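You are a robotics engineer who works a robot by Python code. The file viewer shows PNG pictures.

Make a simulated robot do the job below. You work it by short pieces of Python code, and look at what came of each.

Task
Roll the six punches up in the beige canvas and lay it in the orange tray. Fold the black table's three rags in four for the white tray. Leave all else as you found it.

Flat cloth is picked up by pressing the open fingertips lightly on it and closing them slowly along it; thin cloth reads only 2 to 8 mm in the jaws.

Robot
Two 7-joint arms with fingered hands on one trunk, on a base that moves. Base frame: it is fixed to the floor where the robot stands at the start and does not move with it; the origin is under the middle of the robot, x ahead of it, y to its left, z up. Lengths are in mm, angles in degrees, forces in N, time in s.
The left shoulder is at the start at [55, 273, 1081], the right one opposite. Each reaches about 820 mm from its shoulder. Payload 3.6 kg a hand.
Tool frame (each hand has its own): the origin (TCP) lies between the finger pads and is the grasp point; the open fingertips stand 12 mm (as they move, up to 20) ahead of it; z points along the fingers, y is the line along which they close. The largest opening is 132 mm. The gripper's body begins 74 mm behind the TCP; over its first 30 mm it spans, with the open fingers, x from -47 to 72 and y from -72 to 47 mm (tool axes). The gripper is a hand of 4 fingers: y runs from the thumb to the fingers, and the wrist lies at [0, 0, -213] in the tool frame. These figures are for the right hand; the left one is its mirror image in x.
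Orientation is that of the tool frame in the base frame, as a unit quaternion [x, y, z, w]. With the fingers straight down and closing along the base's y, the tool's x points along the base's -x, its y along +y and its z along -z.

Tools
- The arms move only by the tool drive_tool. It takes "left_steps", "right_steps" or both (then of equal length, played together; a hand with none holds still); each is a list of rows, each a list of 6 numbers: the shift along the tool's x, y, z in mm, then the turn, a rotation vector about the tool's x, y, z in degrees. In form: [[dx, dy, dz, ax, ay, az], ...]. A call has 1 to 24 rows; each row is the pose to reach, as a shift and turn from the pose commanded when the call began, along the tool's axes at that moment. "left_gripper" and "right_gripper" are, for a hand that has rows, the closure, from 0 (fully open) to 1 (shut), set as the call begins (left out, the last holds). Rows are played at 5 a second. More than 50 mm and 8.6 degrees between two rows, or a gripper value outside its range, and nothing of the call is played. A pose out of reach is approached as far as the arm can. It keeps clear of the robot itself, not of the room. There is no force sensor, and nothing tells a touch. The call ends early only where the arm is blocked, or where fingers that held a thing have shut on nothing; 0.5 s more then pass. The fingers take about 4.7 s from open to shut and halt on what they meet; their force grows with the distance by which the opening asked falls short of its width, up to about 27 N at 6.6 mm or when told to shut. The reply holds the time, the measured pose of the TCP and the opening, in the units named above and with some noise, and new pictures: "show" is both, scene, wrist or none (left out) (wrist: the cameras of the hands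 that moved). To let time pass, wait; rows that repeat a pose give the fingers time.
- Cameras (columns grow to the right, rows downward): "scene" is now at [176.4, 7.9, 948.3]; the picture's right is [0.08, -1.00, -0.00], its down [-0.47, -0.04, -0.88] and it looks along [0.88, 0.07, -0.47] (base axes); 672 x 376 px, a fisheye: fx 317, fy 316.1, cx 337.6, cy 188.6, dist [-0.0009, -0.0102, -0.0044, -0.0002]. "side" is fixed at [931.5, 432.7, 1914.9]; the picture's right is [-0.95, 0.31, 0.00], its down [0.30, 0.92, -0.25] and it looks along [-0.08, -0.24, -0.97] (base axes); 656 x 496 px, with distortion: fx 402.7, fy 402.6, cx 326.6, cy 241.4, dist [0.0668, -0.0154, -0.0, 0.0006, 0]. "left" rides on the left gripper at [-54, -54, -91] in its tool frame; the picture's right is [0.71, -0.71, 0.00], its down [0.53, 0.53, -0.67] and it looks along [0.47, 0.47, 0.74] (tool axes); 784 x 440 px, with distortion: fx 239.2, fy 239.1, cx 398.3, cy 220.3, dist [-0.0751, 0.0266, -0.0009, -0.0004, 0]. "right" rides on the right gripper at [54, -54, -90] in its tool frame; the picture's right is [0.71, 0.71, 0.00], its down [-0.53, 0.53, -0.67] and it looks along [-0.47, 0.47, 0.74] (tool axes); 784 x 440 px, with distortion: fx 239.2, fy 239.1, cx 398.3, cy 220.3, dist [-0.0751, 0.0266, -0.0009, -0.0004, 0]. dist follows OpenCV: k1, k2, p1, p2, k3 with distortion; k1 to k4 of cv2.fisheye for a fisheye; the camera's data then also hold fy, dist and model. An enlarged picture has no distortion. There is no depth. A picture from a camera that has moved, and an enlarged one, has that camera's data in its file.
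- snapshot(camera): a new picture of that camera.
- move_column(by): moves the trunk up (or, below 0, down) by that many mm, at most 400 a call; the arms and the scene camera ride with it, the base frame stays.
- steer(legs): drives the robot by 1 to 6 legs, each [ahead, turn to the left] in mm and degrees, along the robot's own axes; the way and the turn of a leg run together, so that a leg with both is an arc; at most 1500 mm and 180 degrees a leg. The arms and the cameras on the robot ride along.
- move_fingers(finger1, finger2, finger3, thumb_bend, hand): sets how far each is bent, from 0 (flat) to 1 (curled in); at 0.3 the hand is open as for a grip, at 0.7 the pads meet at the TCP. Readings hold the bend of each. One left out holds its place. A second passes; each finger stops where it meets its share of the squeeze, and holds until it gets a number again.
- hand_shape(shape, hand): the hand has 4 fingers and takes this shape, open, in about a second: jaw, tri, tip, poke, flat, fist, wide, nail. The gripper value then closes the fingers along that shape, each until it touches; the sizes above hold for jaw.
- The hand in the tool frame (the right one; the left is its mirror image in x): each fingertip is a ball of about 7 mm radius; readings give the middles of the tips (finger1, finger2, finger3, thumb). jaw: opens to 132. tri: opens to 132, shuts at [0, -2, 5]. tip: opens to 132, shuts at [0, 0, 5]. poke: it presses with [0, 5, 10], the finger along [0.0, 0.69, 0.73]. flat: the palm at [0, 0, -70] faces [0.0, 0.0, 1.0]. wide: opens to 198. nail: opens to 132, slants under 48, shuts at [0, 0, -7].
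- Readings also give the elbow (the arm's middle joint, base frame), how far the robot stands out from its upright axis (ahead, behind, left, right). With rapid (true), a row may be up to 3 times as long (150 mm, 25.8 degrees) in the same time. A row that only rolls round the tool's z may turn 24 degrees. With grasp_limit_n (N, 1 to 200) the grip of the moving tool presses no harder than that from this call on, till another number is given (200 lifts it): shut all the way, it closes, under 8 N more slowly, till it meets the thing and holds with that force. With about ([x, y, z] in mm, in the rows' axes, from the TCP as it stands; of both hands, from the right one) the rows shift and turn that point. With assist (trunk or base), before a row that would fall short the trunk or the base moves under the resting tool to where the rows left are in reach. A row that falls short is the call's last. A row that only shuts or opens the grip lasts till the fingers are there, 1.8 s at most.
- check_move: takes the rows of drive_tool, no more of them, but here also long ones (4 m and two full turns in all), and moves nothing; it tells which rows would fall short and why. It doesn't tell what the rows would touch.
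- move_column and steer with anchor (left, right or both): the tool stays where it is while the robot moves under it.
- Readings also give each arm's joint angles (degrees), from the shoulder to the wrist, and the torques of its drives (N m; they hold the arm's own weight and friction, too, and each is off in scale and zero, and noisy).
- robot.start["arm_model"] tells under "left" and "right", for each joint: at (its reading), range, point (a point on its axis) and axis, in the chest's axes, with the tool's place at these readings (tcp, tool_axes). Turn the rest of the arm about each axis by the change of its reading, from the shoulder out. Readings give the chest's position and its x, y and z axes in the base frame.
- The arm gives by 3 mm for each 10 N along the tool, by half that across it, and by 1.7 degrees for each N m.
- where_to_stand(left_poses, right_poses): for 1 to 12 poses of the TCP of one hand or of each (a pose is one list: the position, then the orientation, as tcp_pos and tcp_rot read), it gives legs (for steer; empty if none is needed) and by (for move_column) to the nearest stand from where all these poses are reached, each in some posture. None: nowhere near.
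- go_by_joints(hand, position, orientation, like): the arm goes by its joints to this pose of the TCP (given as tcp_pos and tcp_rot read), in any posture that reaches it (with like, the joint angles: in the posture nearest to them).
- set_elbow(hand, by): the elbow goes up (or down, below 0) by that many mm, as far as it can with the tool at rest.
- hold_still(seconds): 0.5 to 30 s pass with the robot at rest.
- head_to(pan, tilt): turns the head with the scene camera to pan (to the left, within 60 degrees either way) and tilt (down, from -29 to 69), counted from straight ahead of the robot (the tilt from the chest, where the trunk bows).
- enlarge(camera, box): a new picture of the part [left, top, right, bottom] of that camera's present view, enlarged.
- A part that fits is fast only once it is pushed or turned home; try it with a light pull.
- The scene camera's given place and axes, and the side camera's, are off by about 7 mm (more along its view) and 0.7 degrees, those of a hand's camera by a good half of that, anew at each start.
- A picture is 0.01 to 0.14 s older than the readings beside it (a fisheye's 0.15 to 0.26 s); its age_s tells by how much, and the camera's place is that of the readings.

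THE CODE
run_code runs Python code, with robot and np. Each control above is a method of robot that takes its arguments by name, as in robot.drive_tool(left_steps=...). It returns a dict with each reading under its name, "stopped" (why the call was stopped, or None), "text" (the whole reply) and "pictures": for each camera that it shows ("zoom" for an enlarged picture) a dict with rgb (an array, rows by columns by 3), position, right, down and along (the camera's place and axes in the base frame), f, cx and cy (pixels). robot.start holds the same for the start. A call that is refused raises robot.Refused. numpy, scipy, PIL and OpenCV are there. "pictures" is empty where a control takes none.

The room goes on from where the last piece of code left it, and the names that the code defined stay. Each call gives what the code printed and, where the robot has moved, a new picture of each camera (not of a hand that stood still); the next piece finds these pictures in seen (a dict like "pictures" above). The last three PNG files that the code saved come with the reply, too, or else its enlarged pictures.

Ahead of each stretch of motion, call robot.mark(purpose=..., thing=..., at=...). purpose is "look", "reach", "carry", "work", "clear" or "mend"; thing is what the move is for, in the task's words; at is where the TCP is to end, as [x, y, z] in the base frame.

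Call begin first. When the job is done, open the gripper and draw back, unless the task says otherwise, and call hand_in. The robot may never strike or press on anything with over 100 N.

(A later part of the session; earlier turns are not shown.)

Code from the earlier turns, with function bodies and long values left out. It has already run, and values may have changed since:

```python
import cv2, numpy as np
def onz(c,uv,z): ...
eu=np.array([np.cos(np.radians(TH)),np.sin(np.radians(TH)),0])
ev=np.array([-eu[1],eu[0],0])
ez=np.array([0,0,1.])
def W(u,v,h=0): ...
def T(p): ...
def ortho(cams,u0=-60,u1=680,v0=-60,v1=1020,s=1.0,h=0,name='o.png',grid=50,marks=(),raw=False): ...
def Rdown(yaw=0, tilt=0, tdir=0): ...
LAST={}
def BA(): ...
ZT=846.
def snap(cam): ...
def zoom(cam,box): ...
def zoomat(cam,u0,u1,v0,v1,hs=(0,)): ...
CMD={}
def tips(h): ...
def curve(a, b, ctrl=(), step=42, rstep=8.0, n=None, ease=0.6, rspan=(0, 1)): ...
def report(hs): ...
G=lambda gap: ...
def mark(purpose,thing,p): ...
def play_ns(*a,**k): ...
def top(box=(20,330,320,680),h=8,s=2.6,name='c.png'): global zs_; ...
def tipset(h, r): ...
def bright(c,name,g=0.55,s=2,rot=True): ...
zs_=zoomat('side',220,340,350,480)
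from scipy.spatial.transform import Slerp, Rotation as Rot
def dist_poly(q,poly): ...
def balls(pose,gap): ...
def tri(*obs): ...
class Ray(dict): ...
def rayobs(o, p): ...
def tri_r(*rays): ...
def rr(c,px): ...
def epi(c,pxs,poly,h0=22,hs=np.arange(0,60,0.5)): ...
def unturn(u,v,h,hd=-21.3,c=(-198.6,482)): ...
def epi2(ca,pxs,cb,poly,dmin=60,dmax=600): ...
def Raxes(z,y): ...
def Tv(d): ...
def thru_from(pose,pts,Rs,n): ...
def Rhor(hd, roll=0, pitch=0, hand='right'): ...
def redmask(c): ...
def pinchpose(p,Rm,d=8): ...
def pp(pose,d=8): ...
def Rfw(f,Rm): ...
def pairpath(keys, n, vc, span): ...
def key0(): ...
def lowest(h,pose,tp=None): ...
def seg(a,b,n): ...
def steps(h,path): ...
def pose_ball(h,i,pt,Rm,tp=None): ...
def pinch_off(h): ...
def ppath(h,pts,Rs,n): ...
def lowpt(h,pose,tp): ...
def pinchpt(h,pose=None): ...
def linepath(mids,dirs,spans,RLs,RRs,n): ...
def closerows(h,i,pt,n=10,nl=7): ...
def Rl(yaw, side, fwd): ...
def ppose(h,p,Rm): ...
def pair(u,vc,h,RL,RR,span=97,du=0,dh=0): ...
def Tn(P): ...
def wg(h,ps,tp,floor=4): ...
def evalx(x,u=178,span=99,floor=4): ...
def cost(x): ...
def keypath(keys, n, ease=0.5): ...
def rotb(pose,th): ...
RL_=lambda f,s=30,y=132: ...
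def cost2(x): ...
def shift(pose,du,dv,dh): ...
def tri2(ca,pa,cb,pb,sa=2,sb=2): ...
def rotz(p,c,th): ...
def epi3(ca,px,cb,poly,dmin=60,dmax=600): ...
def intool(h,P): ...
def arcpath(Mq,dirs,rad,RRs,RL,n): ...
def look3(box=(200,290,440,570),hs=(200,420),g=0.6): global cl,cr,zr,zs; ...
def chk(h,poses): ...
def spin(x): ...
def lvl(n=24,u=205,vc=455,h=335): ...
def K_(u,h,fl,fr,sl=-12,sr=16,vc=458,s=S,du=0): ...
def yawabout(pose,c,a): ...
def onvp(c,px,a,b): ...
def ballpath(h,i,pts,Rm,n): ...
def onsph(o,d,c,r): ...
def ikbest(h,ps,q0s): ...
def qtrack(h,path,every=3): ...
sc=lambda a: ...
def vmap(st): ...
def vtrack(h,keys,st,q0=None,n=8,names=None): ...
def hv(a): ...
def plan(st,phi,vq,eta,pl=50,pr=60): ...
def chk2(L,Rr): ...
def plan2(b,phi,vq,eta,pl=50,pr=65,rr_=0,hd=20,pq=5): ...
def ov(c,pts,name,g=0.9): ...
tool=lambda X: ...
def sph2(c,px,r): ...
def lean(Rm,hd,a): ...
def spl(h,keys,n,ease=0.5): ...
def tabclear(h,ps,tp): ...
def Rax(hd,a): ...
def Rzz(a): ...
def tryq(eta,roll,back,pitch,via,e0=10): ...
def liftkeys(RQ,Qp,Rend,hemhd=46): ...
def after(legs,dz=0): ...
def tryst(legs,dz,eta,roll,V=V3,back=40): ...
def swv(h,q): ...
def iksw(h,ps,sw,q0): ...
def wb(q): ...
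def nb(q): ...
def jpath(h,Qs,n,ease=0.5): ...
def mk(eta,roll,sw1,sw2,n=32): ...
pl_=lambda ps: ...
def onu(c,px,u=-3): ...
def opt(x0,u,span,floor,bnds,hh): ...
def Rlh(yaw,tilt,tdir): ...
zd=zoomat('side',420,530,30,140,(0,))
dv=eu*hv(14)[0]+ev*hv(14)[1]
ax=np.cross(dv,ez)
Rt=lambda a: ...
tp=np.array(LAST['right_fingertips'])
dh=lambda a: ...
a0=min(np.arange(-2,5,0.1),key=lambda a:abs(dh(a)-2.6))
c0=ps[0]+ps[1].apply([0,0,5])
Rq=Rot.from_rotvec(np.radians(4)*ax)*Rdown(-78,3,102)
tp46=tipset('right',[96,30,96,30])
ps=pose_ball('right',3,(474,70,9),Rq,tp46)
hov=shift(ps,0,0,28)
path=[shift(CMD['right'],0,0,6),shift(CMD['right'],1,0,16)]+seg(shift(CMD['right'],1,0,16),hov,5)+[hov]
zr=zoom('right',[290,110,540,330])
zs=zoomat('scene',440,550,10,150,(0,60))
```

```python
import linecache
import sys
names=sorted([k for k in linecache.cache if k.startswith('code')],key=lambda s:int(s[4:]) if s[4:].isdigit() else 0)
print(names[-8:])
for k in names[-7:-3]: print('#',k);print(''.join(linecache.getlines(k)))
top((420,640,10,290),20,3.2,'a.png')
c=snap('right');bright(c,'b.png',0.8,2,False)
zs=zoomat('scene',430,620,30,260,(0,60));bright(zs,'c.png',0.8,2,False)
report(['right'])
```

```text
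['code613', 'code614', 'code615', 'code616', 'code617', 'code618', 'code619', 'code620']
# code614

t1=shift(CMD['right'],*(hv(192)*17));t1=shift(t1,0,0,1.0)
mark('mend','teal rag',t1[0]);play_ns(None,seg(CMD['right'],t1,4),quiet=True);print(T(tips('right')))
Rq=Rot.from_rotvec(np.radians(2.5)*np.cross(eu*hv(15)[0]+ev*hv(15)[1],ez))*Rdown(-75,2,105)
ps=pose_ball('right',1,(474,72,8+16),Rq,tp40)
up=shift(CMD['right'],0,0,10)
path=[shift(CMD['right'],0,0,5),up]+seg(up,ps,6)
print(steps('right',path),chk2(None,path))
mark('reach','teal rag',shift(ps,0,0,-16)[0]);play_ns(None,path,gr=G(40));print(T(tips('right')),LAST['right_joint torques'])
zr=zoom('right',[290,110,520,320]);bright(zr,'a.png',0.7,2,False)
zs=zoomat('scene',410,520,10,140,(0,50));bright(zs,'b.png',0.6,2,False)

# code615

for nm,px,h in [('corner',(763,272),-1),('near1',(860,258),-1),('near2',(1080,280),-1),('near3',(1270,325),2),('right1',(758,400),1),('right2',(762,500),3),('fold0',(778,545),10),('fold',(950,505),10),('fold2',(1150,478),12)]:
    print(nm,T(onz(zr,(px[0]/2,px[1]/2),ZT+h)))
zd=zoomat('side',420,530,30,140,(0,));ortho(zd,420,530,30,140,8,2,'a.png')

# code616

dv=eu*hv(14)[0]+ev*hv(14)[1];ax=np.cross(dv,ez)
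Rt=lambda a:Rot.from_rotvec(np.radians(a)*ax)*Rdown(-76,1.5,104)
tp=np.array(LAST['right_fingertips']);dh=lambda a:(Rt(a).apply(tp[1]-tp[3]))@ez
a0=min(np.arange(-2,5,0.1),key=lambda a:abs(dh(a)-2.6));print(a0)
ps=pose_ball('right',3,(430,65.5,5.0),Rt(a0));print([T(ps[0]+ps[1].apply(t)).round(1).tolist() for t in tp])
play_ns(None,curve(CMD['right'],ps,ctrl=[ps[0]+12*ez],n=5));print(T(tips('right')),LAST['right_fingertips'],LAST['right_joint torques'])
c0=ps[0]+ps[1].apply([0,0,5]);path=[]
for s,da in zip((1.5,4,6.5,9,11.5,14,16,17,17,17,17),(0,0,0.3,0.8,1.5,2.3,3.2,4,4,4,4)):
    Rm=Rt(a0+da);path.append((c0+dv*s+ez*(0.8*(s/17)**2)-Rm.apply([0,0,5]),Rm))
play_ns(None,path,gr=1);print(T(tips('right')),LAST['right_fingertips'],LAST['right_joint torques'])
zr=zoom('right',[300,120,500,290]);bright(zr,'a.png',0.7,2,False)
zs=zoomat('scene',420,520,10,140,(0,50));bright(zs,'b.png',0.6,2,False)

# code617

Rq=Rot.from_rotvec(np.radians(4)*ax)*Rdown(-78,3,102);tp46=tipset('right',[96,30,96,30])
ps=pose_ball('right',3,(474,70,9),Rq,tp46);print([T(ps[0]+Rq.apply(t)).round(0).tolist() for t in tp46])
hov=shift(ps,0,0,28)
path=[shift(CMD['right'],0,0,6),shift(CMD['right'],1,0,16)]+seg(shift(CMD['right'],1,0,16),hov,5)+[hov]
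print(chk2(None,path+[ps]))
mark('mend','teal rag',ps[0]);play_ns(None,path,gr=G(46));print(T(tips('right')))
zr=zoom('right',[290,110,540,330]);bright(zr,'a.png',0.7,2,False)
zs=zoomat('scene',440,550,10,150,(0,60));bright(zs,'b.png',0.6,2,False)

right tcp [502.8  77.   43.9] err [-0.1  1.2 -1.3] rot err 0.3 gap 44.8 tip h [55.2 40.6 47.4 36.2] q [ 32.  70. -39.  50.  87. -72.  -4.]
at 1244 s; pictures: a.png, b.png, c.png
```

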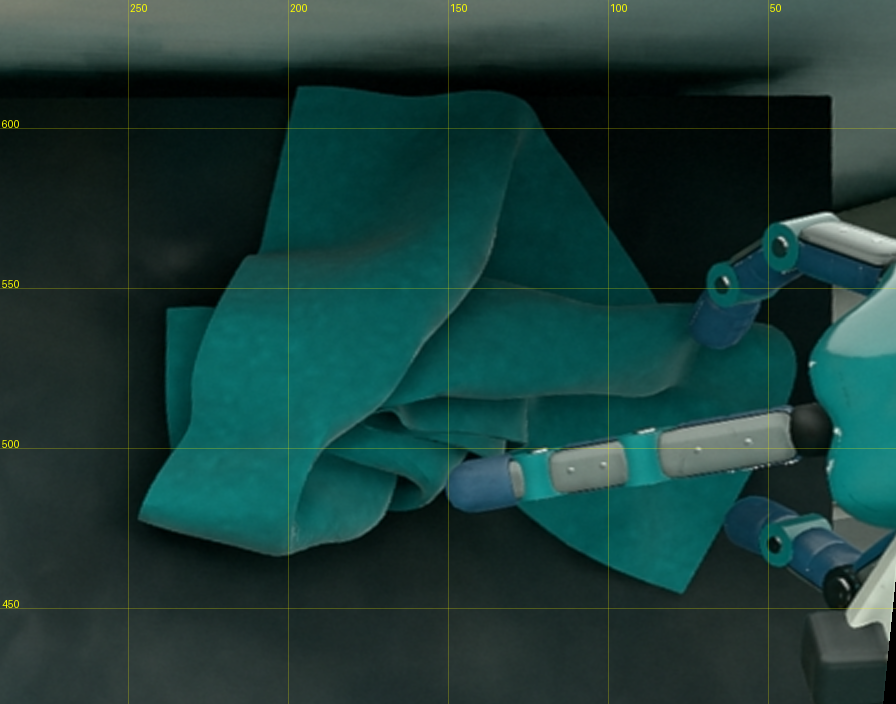

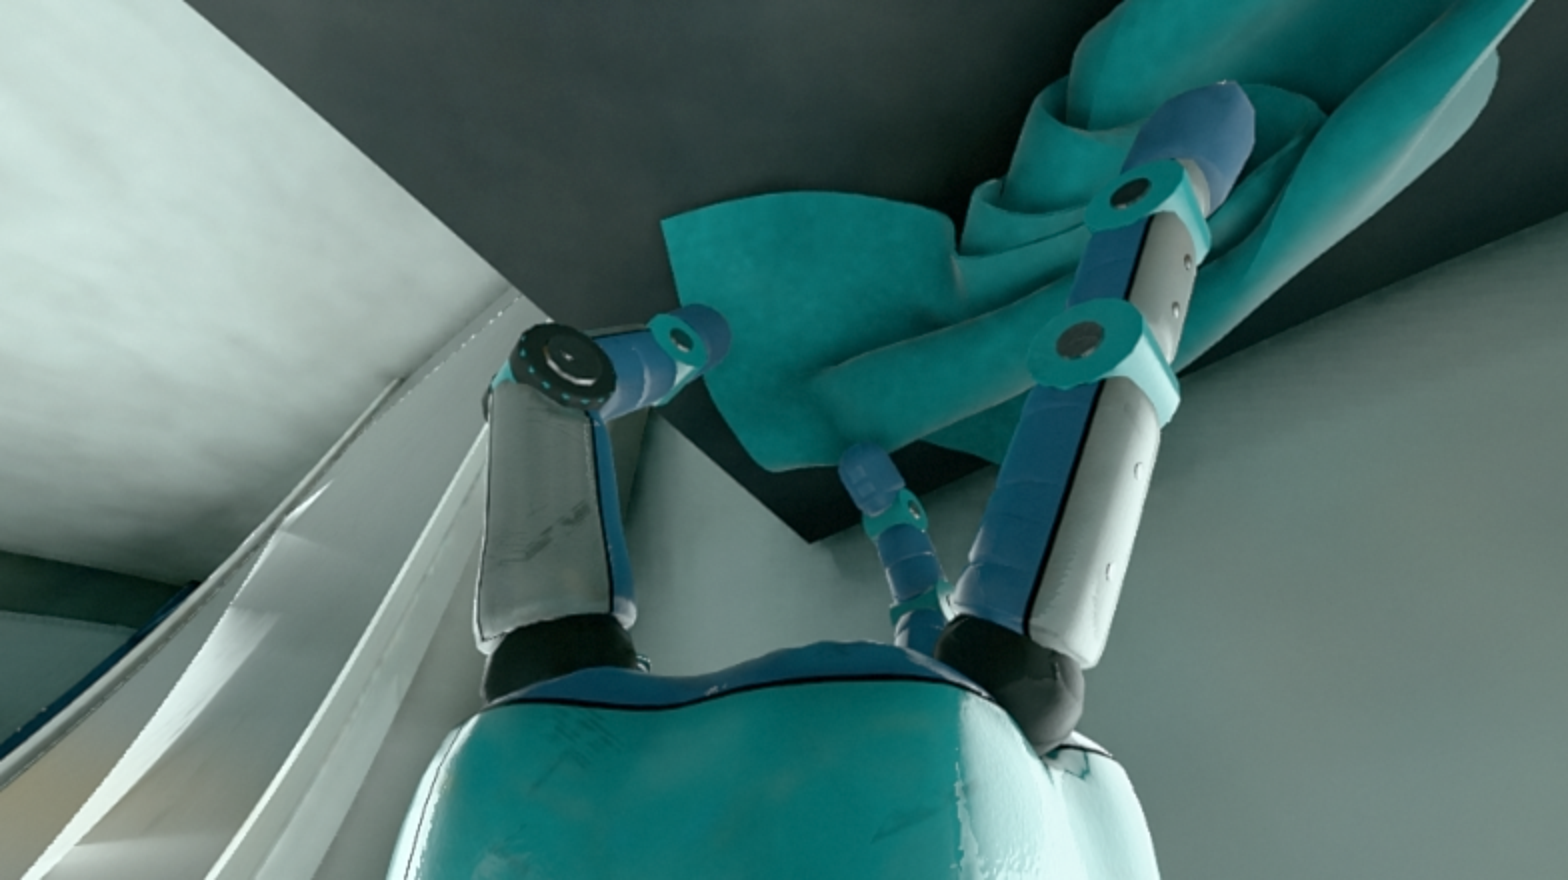

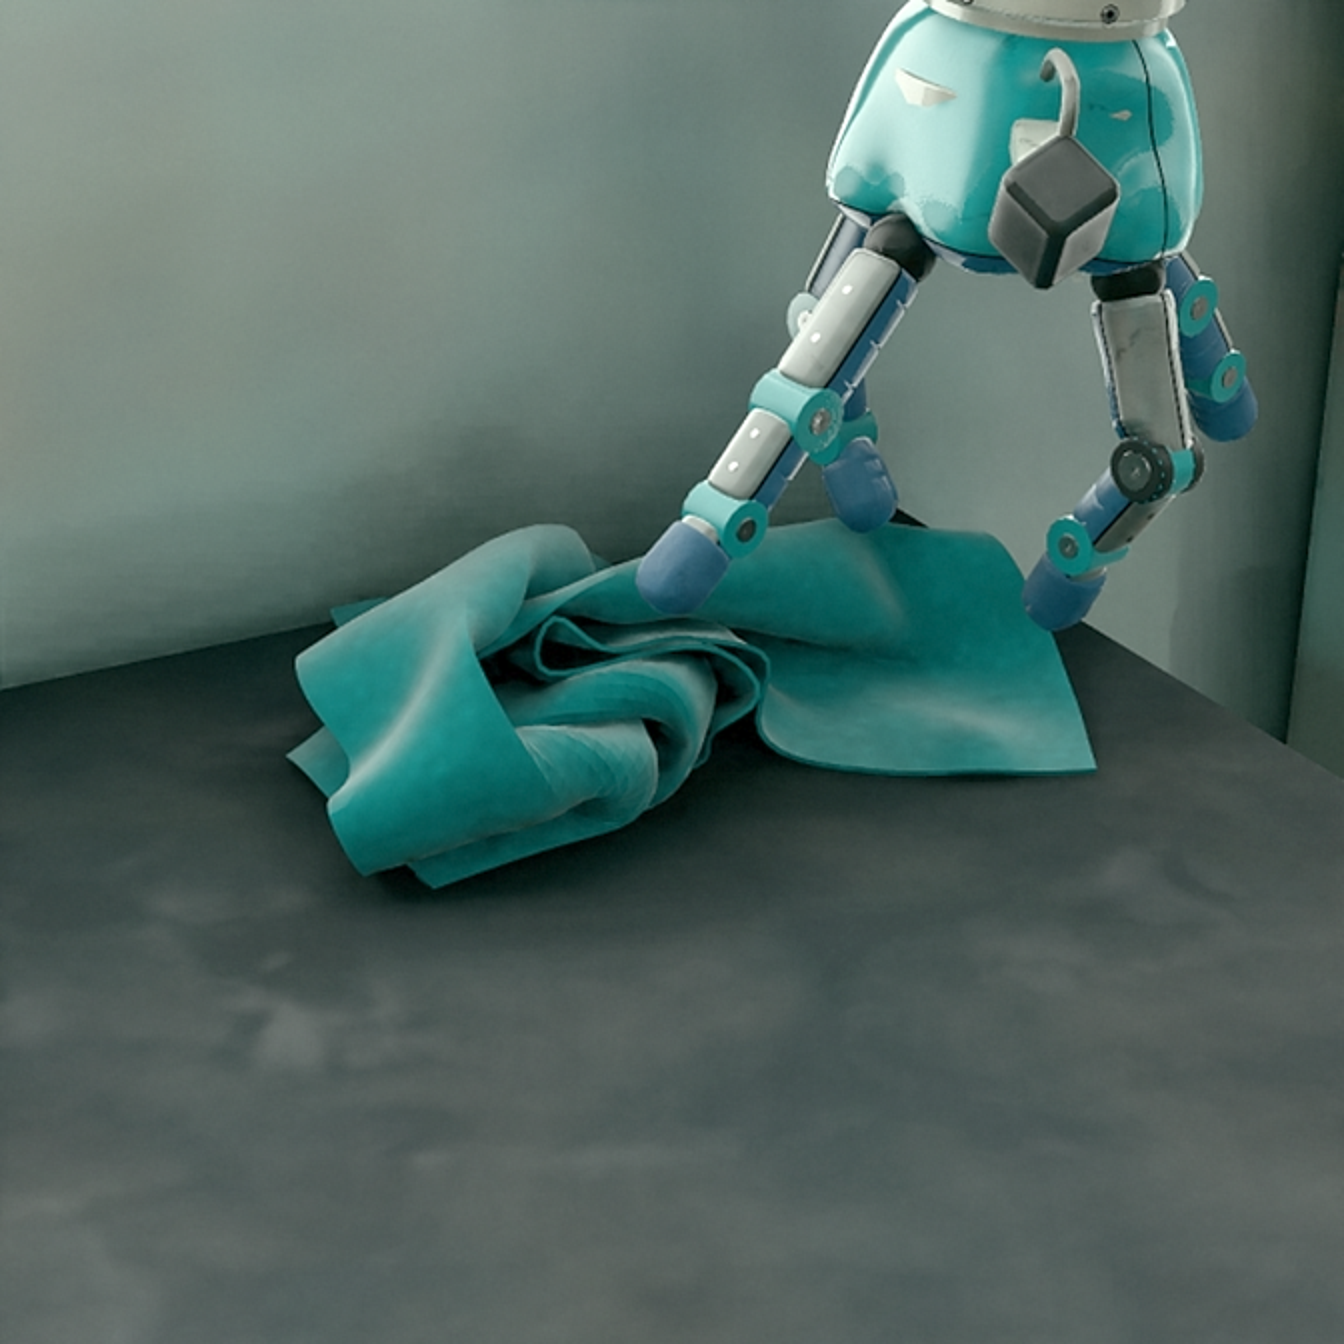

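```python
print(tri2(c,(663,220),zs,(1097,770)))
print(tri2(c,(775,470),zs,(990,535)))
sc=lambda p:(np.array(p,float)/2).tolist()
hemS=[(1097,770),(1075,700),(1055,640),(1025,575),(1005,545),(985,533)]
epi2(c,sc([(680,300),(705,385),(725,425),(750,458),(770,470)]),zs,sc(hemS),60,300)
crS=[(985,533),(930,530),(880,525),(830,520),(790,523),(740,535),(640,560)]
epi2(c,sc([(790,470),(830,466),(900,447),(950,425),(1000,402)]),zs,sc(crS),60,300)
# side view
for uv in [(535,42),(541,55),(545,80),(545,110),(520,85),(517,120)]:
    P=W(uv[0],uv[1],20);o=np.array(zs_['position']);d=(P-o)/np.linalg.norm(P-o)
    print(uv,[T(o+d*((ZT+h-o[2])/d[2])).round(0).tolist() for h in(10,30,40)])
print(T(tips('right')))
```

```text
(array([450.8,  69. ,   3.9]), [2.2, 2.2])
(array([517.4,  55.6,  35.5]), [3.6, 3.6])
[340.0, 150.0] 0.0 [464.1  69.3  28.7]
[352.5, 192.5] 0.0 [487.3  57.6  27.8]
[362.5, 212.5] 0.1 [498.2  56.2  33.6]
[375.0, 229.0] 0.1 [510.5  55.8  36.7]
[385.0, 235.0] 9.2 [519.2  56.9  35.5]
[395.0, 235.0] 0.0 [524.2  61.   34.2]
[415.0, 233.0] 0.1 [528.6  72.6  36. ]
[450.0, 223.5] 0.1 [529.4  94.6  41.1]
[475.0, 212.5] 0.0 [530.  109.6  41.5]
[500.0, 201.0] 0.1 [532.5 124.2  39.7]
(535, 42) [[537.0, 35.0, 10.0], [533.0, 49.0, 30.0], [532.0, 55.0, 40.0]]
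(541, 55) [[543.0, 49.0, 10.0], [539.0, 61.0, 30.0], [538.0, 68.0, 40.0]]
(545, 80) [[547.0, 74.0, 10.0], [543.0, 86.0, 30.0], [542.0, 92.0, 40.0]]
(545, 110) [[547.0, 104.0, 10.0], [543.0, 116.0, 30.0], [542.0, 122.0, 40.0]]
(520, 85) [[521.0, 79.0, 10.0], [519.0, 91.0, 30.0], [517.0, 97.0, 40.0]]
(517, 120) [[518.0, 114.0, 10.0], [516.0, 126.0, 30.0], [514.0, 132.0, 40.0]]
[[482.8 166.7  55.2]
 [532.2  84.2  40.6]
 [522.8 -17.   47.4]
 [473.3  71.3  36.2]]
at 1244 s; pictures: none, as the robot has not moved
```

```python
tp=np.array(LAST['right_fingertips']);print(tp)
for side,fwd in [(8,5),(8,8),(6,6)]:
    Rq=Rl(-86,side,fwd)
    ps=ppose('right',(526,78,19),Rq)
    path=curve(CMD['right'],ps,ctrl=[CMD['right'][0]+ez*14+eu*8,ps[0]+ez*40],n=7)
    print(side,fwd,[T(ps[0]+Rq.apply(t)).round(0).tolist() for t in tp]);print(steps('right',path),chk2(None,path))
print([T(p[0]+p[1].apply(tp[1])).round(0).tolist() for p in path])
top((300,680,-200,300),0,1.6,'a.png')
```

```text
[[ 92.4   0.1  -6.1]
 [  0.5  30.    5.3]
 [-95.8  -0.1  -8.9]
 [  0.3 -30.5   5.8]]
8 5 [[518.0, 167.0, 43.0], [556.0, 80.0, 22.0], [533.0, -19.0, 21.0], [496.0, 76.0, 16.0]]
(np.float64(8.1), np.float64(1.4)) every row is in reach
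8 8 [[517.0, 167.0, 42.0], [556.0, 80.0, 24.0], [533.0, -19.0, 21.0], [496.0, 76.0, 14.0]]
(np.float64(8.1), np.float64(1.5)) every row is in reach
6 6 [[518.0, 168.0, 39.0], [556.0, 80.0, 23.0], [532.0, -19.0, 24.0], [496.0, 76.0, 15.0]]
(np.float64(8.1), np.float64(1.3)) every row is in reach
[[536.0, 82.0, 48.0], [542.0, 82.0, 52.0], [550.0, 82.0, 51.0], [553.0, 82.0, 44.0], [555.0, 81.0, 36.0], [556.0, 81.0, 29.0], [556.0, 80.0, 23.0]]
at 1244 s; pictures: scene, side, a.png
```

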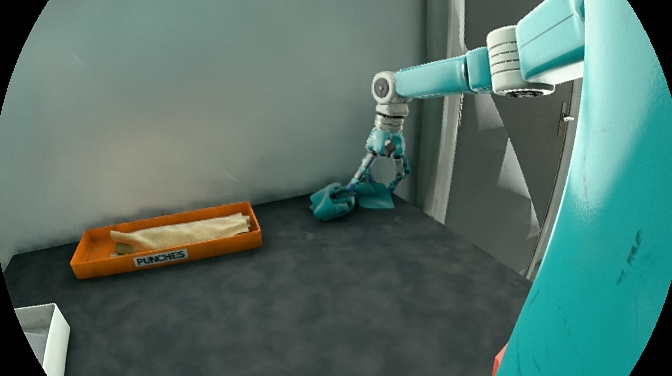

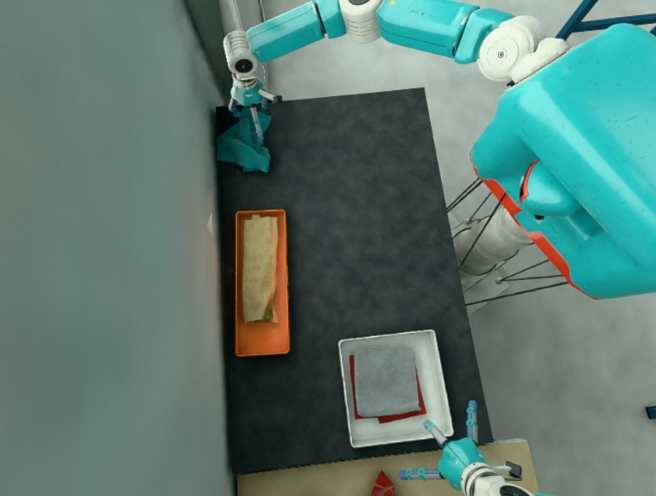

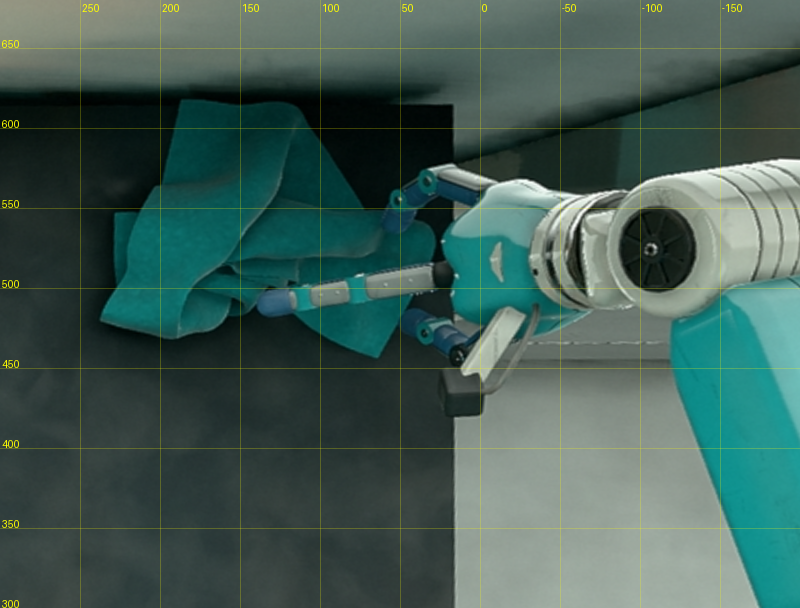

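```python
Rq=Rl(-86,8,5)
ps=ppose('right',(526,78,19),Rq)
path=curve(CMD['right'],ps,ctrl=[CMD['right'][0]+ez*14+eu*8,ps[0]+ez*40],n=7)
mark('reach','teal rag',ps[0]);play_ns(None,path);print(T(tips('right')))
zr=zoom('right',[290,110,540,330]);bright(zr,'a.png',0.7,2,False)
zs=zoomat('scene',450,580,10,170,(0,60));bright(zs,'b.png',0.6,2,False)
```

```text
right tcp [526.2  77.6  22.9] err [ 0.4  0.7 -1.5] rot err 0.3 gap 44.8 tip h [41.5 20.5 18.6 14.4] q [ 39.  62. -37.  30.  88. -70. -10.]
[[518.2 167.9  41.5]
 [556.4  80.9  20.5]
 [533.3 -18.3  18.6]
 [496.4  76.6  14.4]]
at 1246 s; pictures: scene, right, side, a.png, b.png
```

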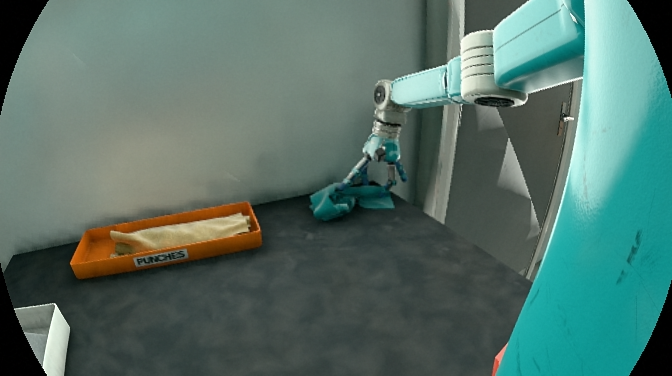

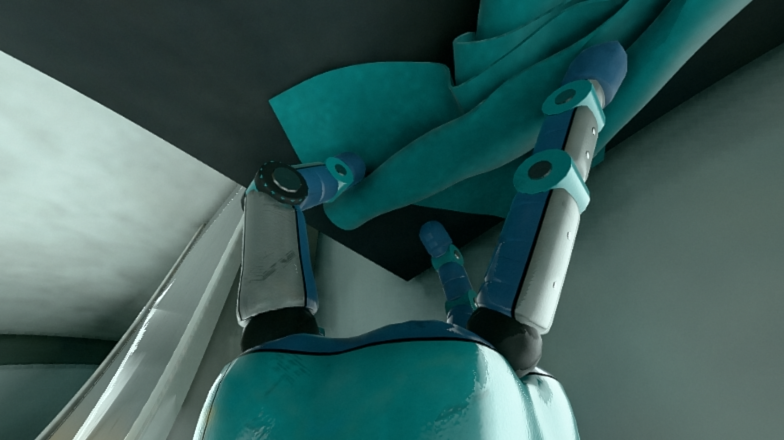

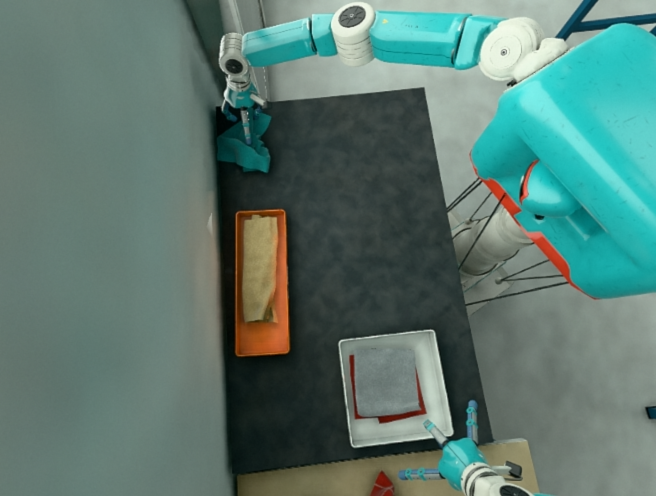

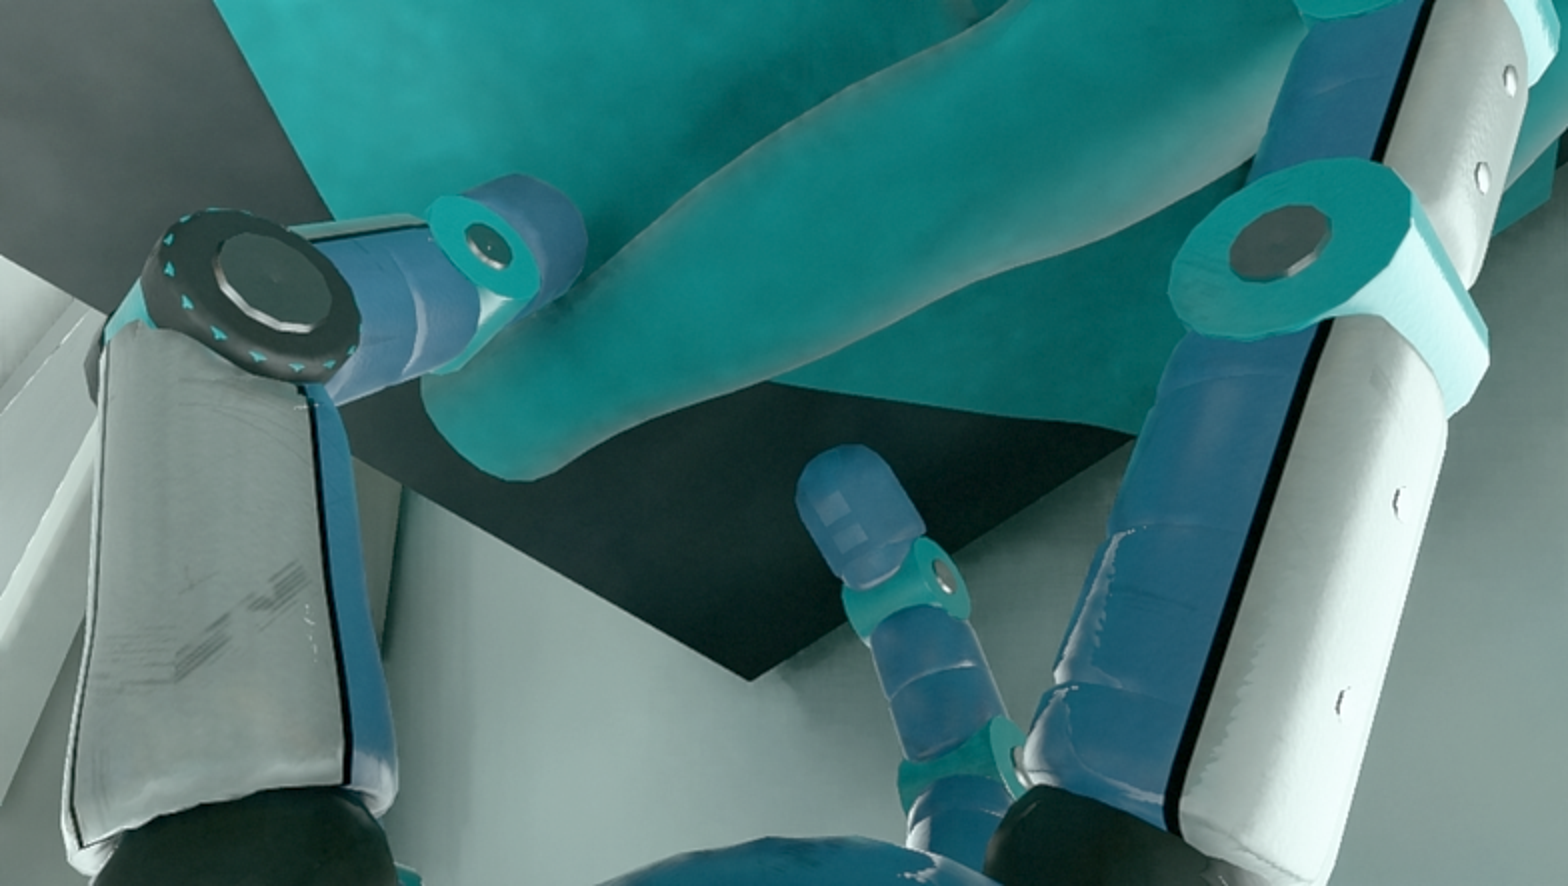

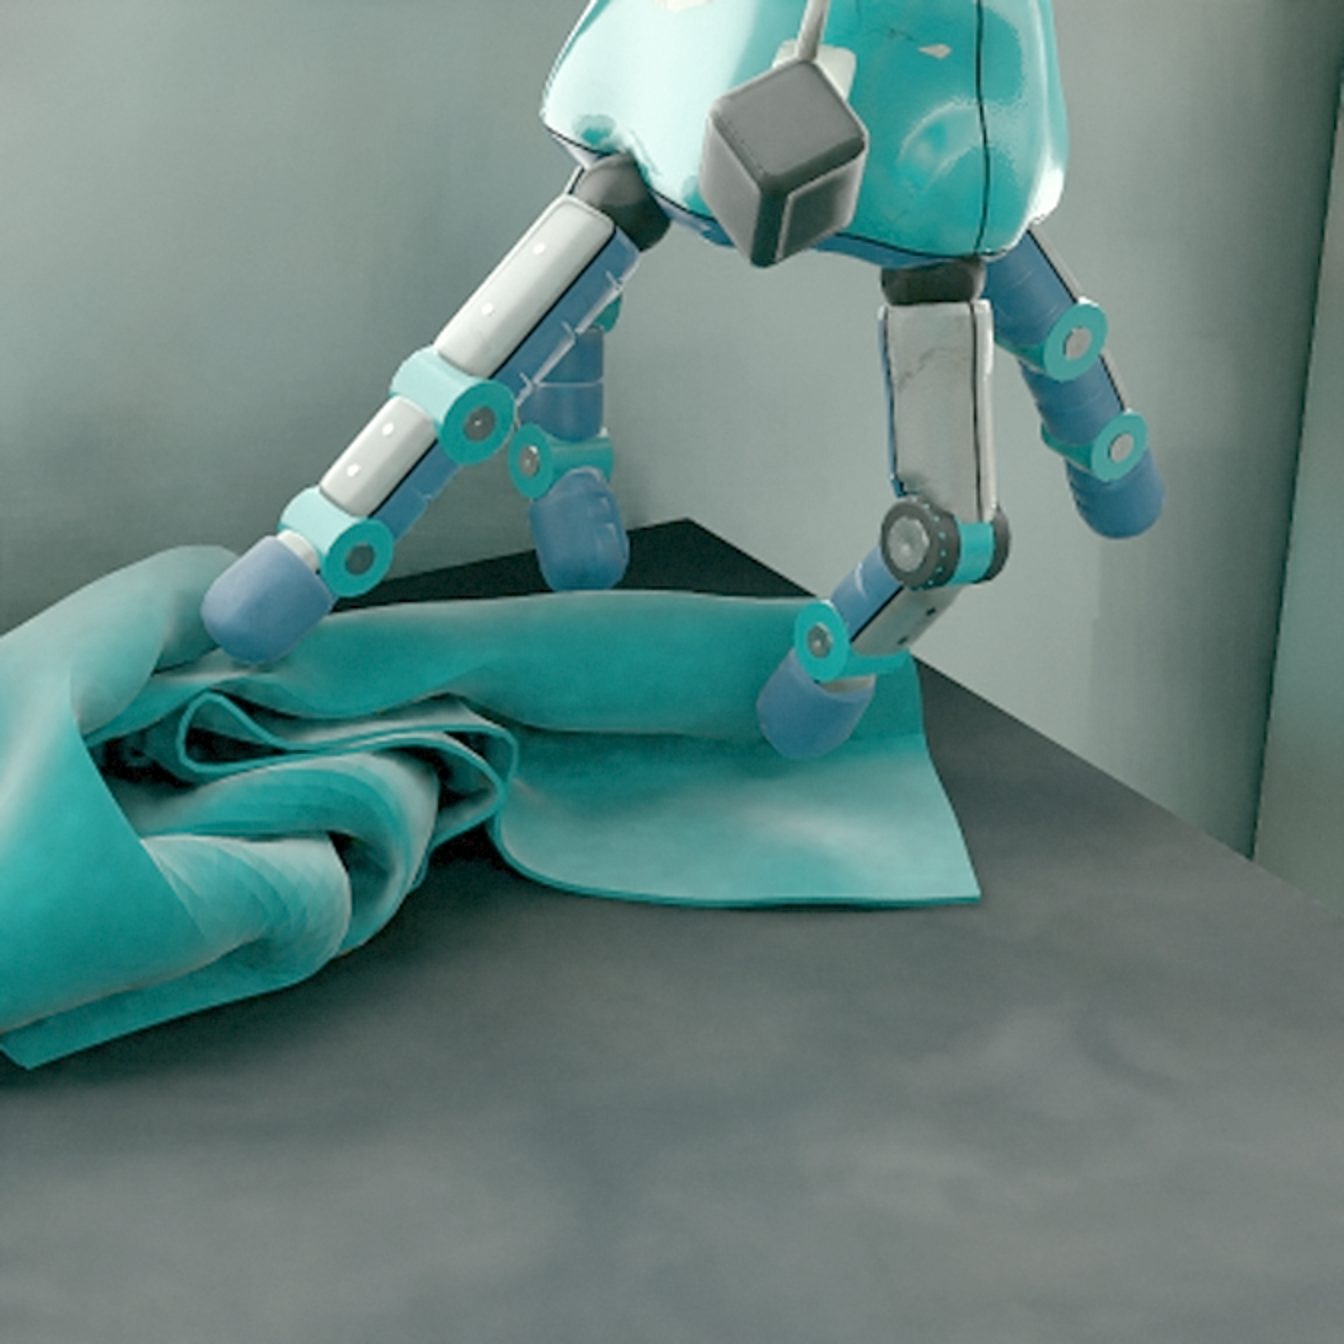

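```python
crS=[(915,650),(890,615),(820,598),(700,595),(590,590),(450,600),(340,608)]
epi2(zr,sc([(425,380),(450,445),(520,482),(600,445),(700,402),(800,368),(950,292)]),zs,sc(crS),60,300)
for px in [(520,400),(620,330),(700,270),(560,300),(700,195)]:
    print(px,[T(onz(zr,(px[0]/2,px[1]/2),ZT+h)).round(0).tolist() for h in (10,20,28)])
Rq=Rl(-92,7,1.5);ps=ppose('right',(522,78,10.5),Rq);print([T(ps[0]+Rq.apply(t)).round(0).tolist() for t in tp])
print(chk2(None,seg(CMD['right'],ps,4)))
```

```text
[212.5, 190.0] 0.1 [488.7  66.7  39.3]
[225.0, 222.5] 0.0 [498.8  57.6  33.2]
[260.0, 241.0] 0.1 [510.5  56.2  29.9]
[300.0, 222.5] 0.2 [512.3  68.3  32.2]
[350.0, 201.0] 0.3 [515.1  81.6  34.2]
[400.0, 184.0] 0.1 [519.2  92.9  35.3]
[475.0, 146.0] 0.2 [522.4 110.7  36.8]
(520, 400) [[512.0, 55.0, 10.0], [507.0, 60.0, 20.0], [503.0, 65.0, 28.0]]
(620, 330) [[514.0, 73.0, 10.0], [509.0, 77.0, 20.0], [505.0, 80.0, 28.0]]
(700, 270) [[515.0, 87.0, 10.0], [510.0, 89.0, 20.0], [505.0, 91.0, 28.0]]
(560, 300) [[505.0, 70.0, 10.0], [501.0, 75.0, 20.0], [497.0, 78.0, 28.0]]
(700, 195) [[507.0, 94.0, 10.0], [503.0, 96.0, 20.0], [499.0, 97.0, 28.0]]
[[525.0, 168.0, 33.0], [552.0, 77.0, 11.0], [519.0, -19.0, 13.0], [492.0, 79.0, 10.0]]
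every row is in reach
at 1246 s; pictures: scene, side
```

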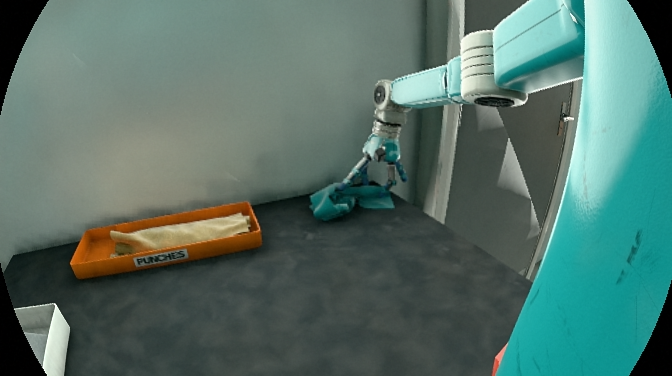

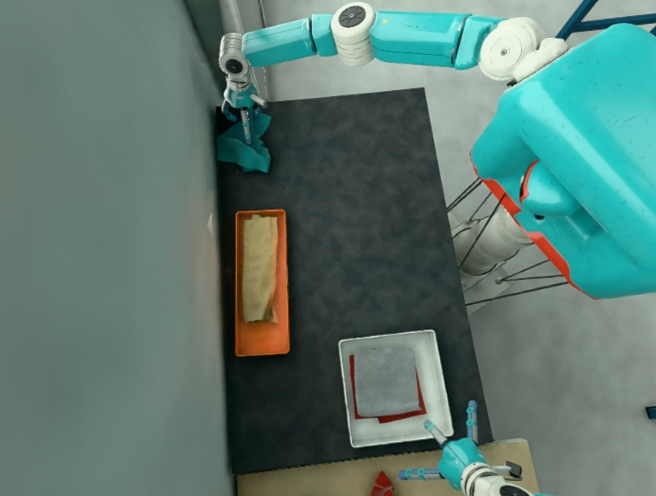

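```python
Rq=Rl(-92,8,2);ps=ppose('right',(515,78,12.5),Rq)
path=seg(CMD['right'],ps,3)+[ps]*8
mark('reach','teal rag',ps[0]);play_ns(None,path,gr=1);print(T(tips('right')),LAST['right_fingertips'])
zr=zoom('right',[290,110,540,330]);bright(zr,'a.png',0.7,2,False)
zs=zoomat('scene',450,580,10,170,(0,60));bright(zs,'b.png',0.6,2,False)
```

```text
right tcp [515.1  77.9  17. ] err [ 0.1  1.1 -0.9] rot err 0.1 gap 0.0 tip h [30.4  8.   8.  12.4] q [ 39.  62. -38.  29.  88. -72.  -4.]
[[517.6 163.5  30.4]
 [527.   79.3   8. ]
 [512.4 -10.5   8. ]
 [515.2  78.4  12.4]] [[86.7, -0.2, -1.3], [0.5, 11.6, 9.5], [-88.8, 0.2, -3.5], [-0.1, -0.1, 4.6]]
at 1249 s; pictures: scene, right, side, a.png, b.png
```

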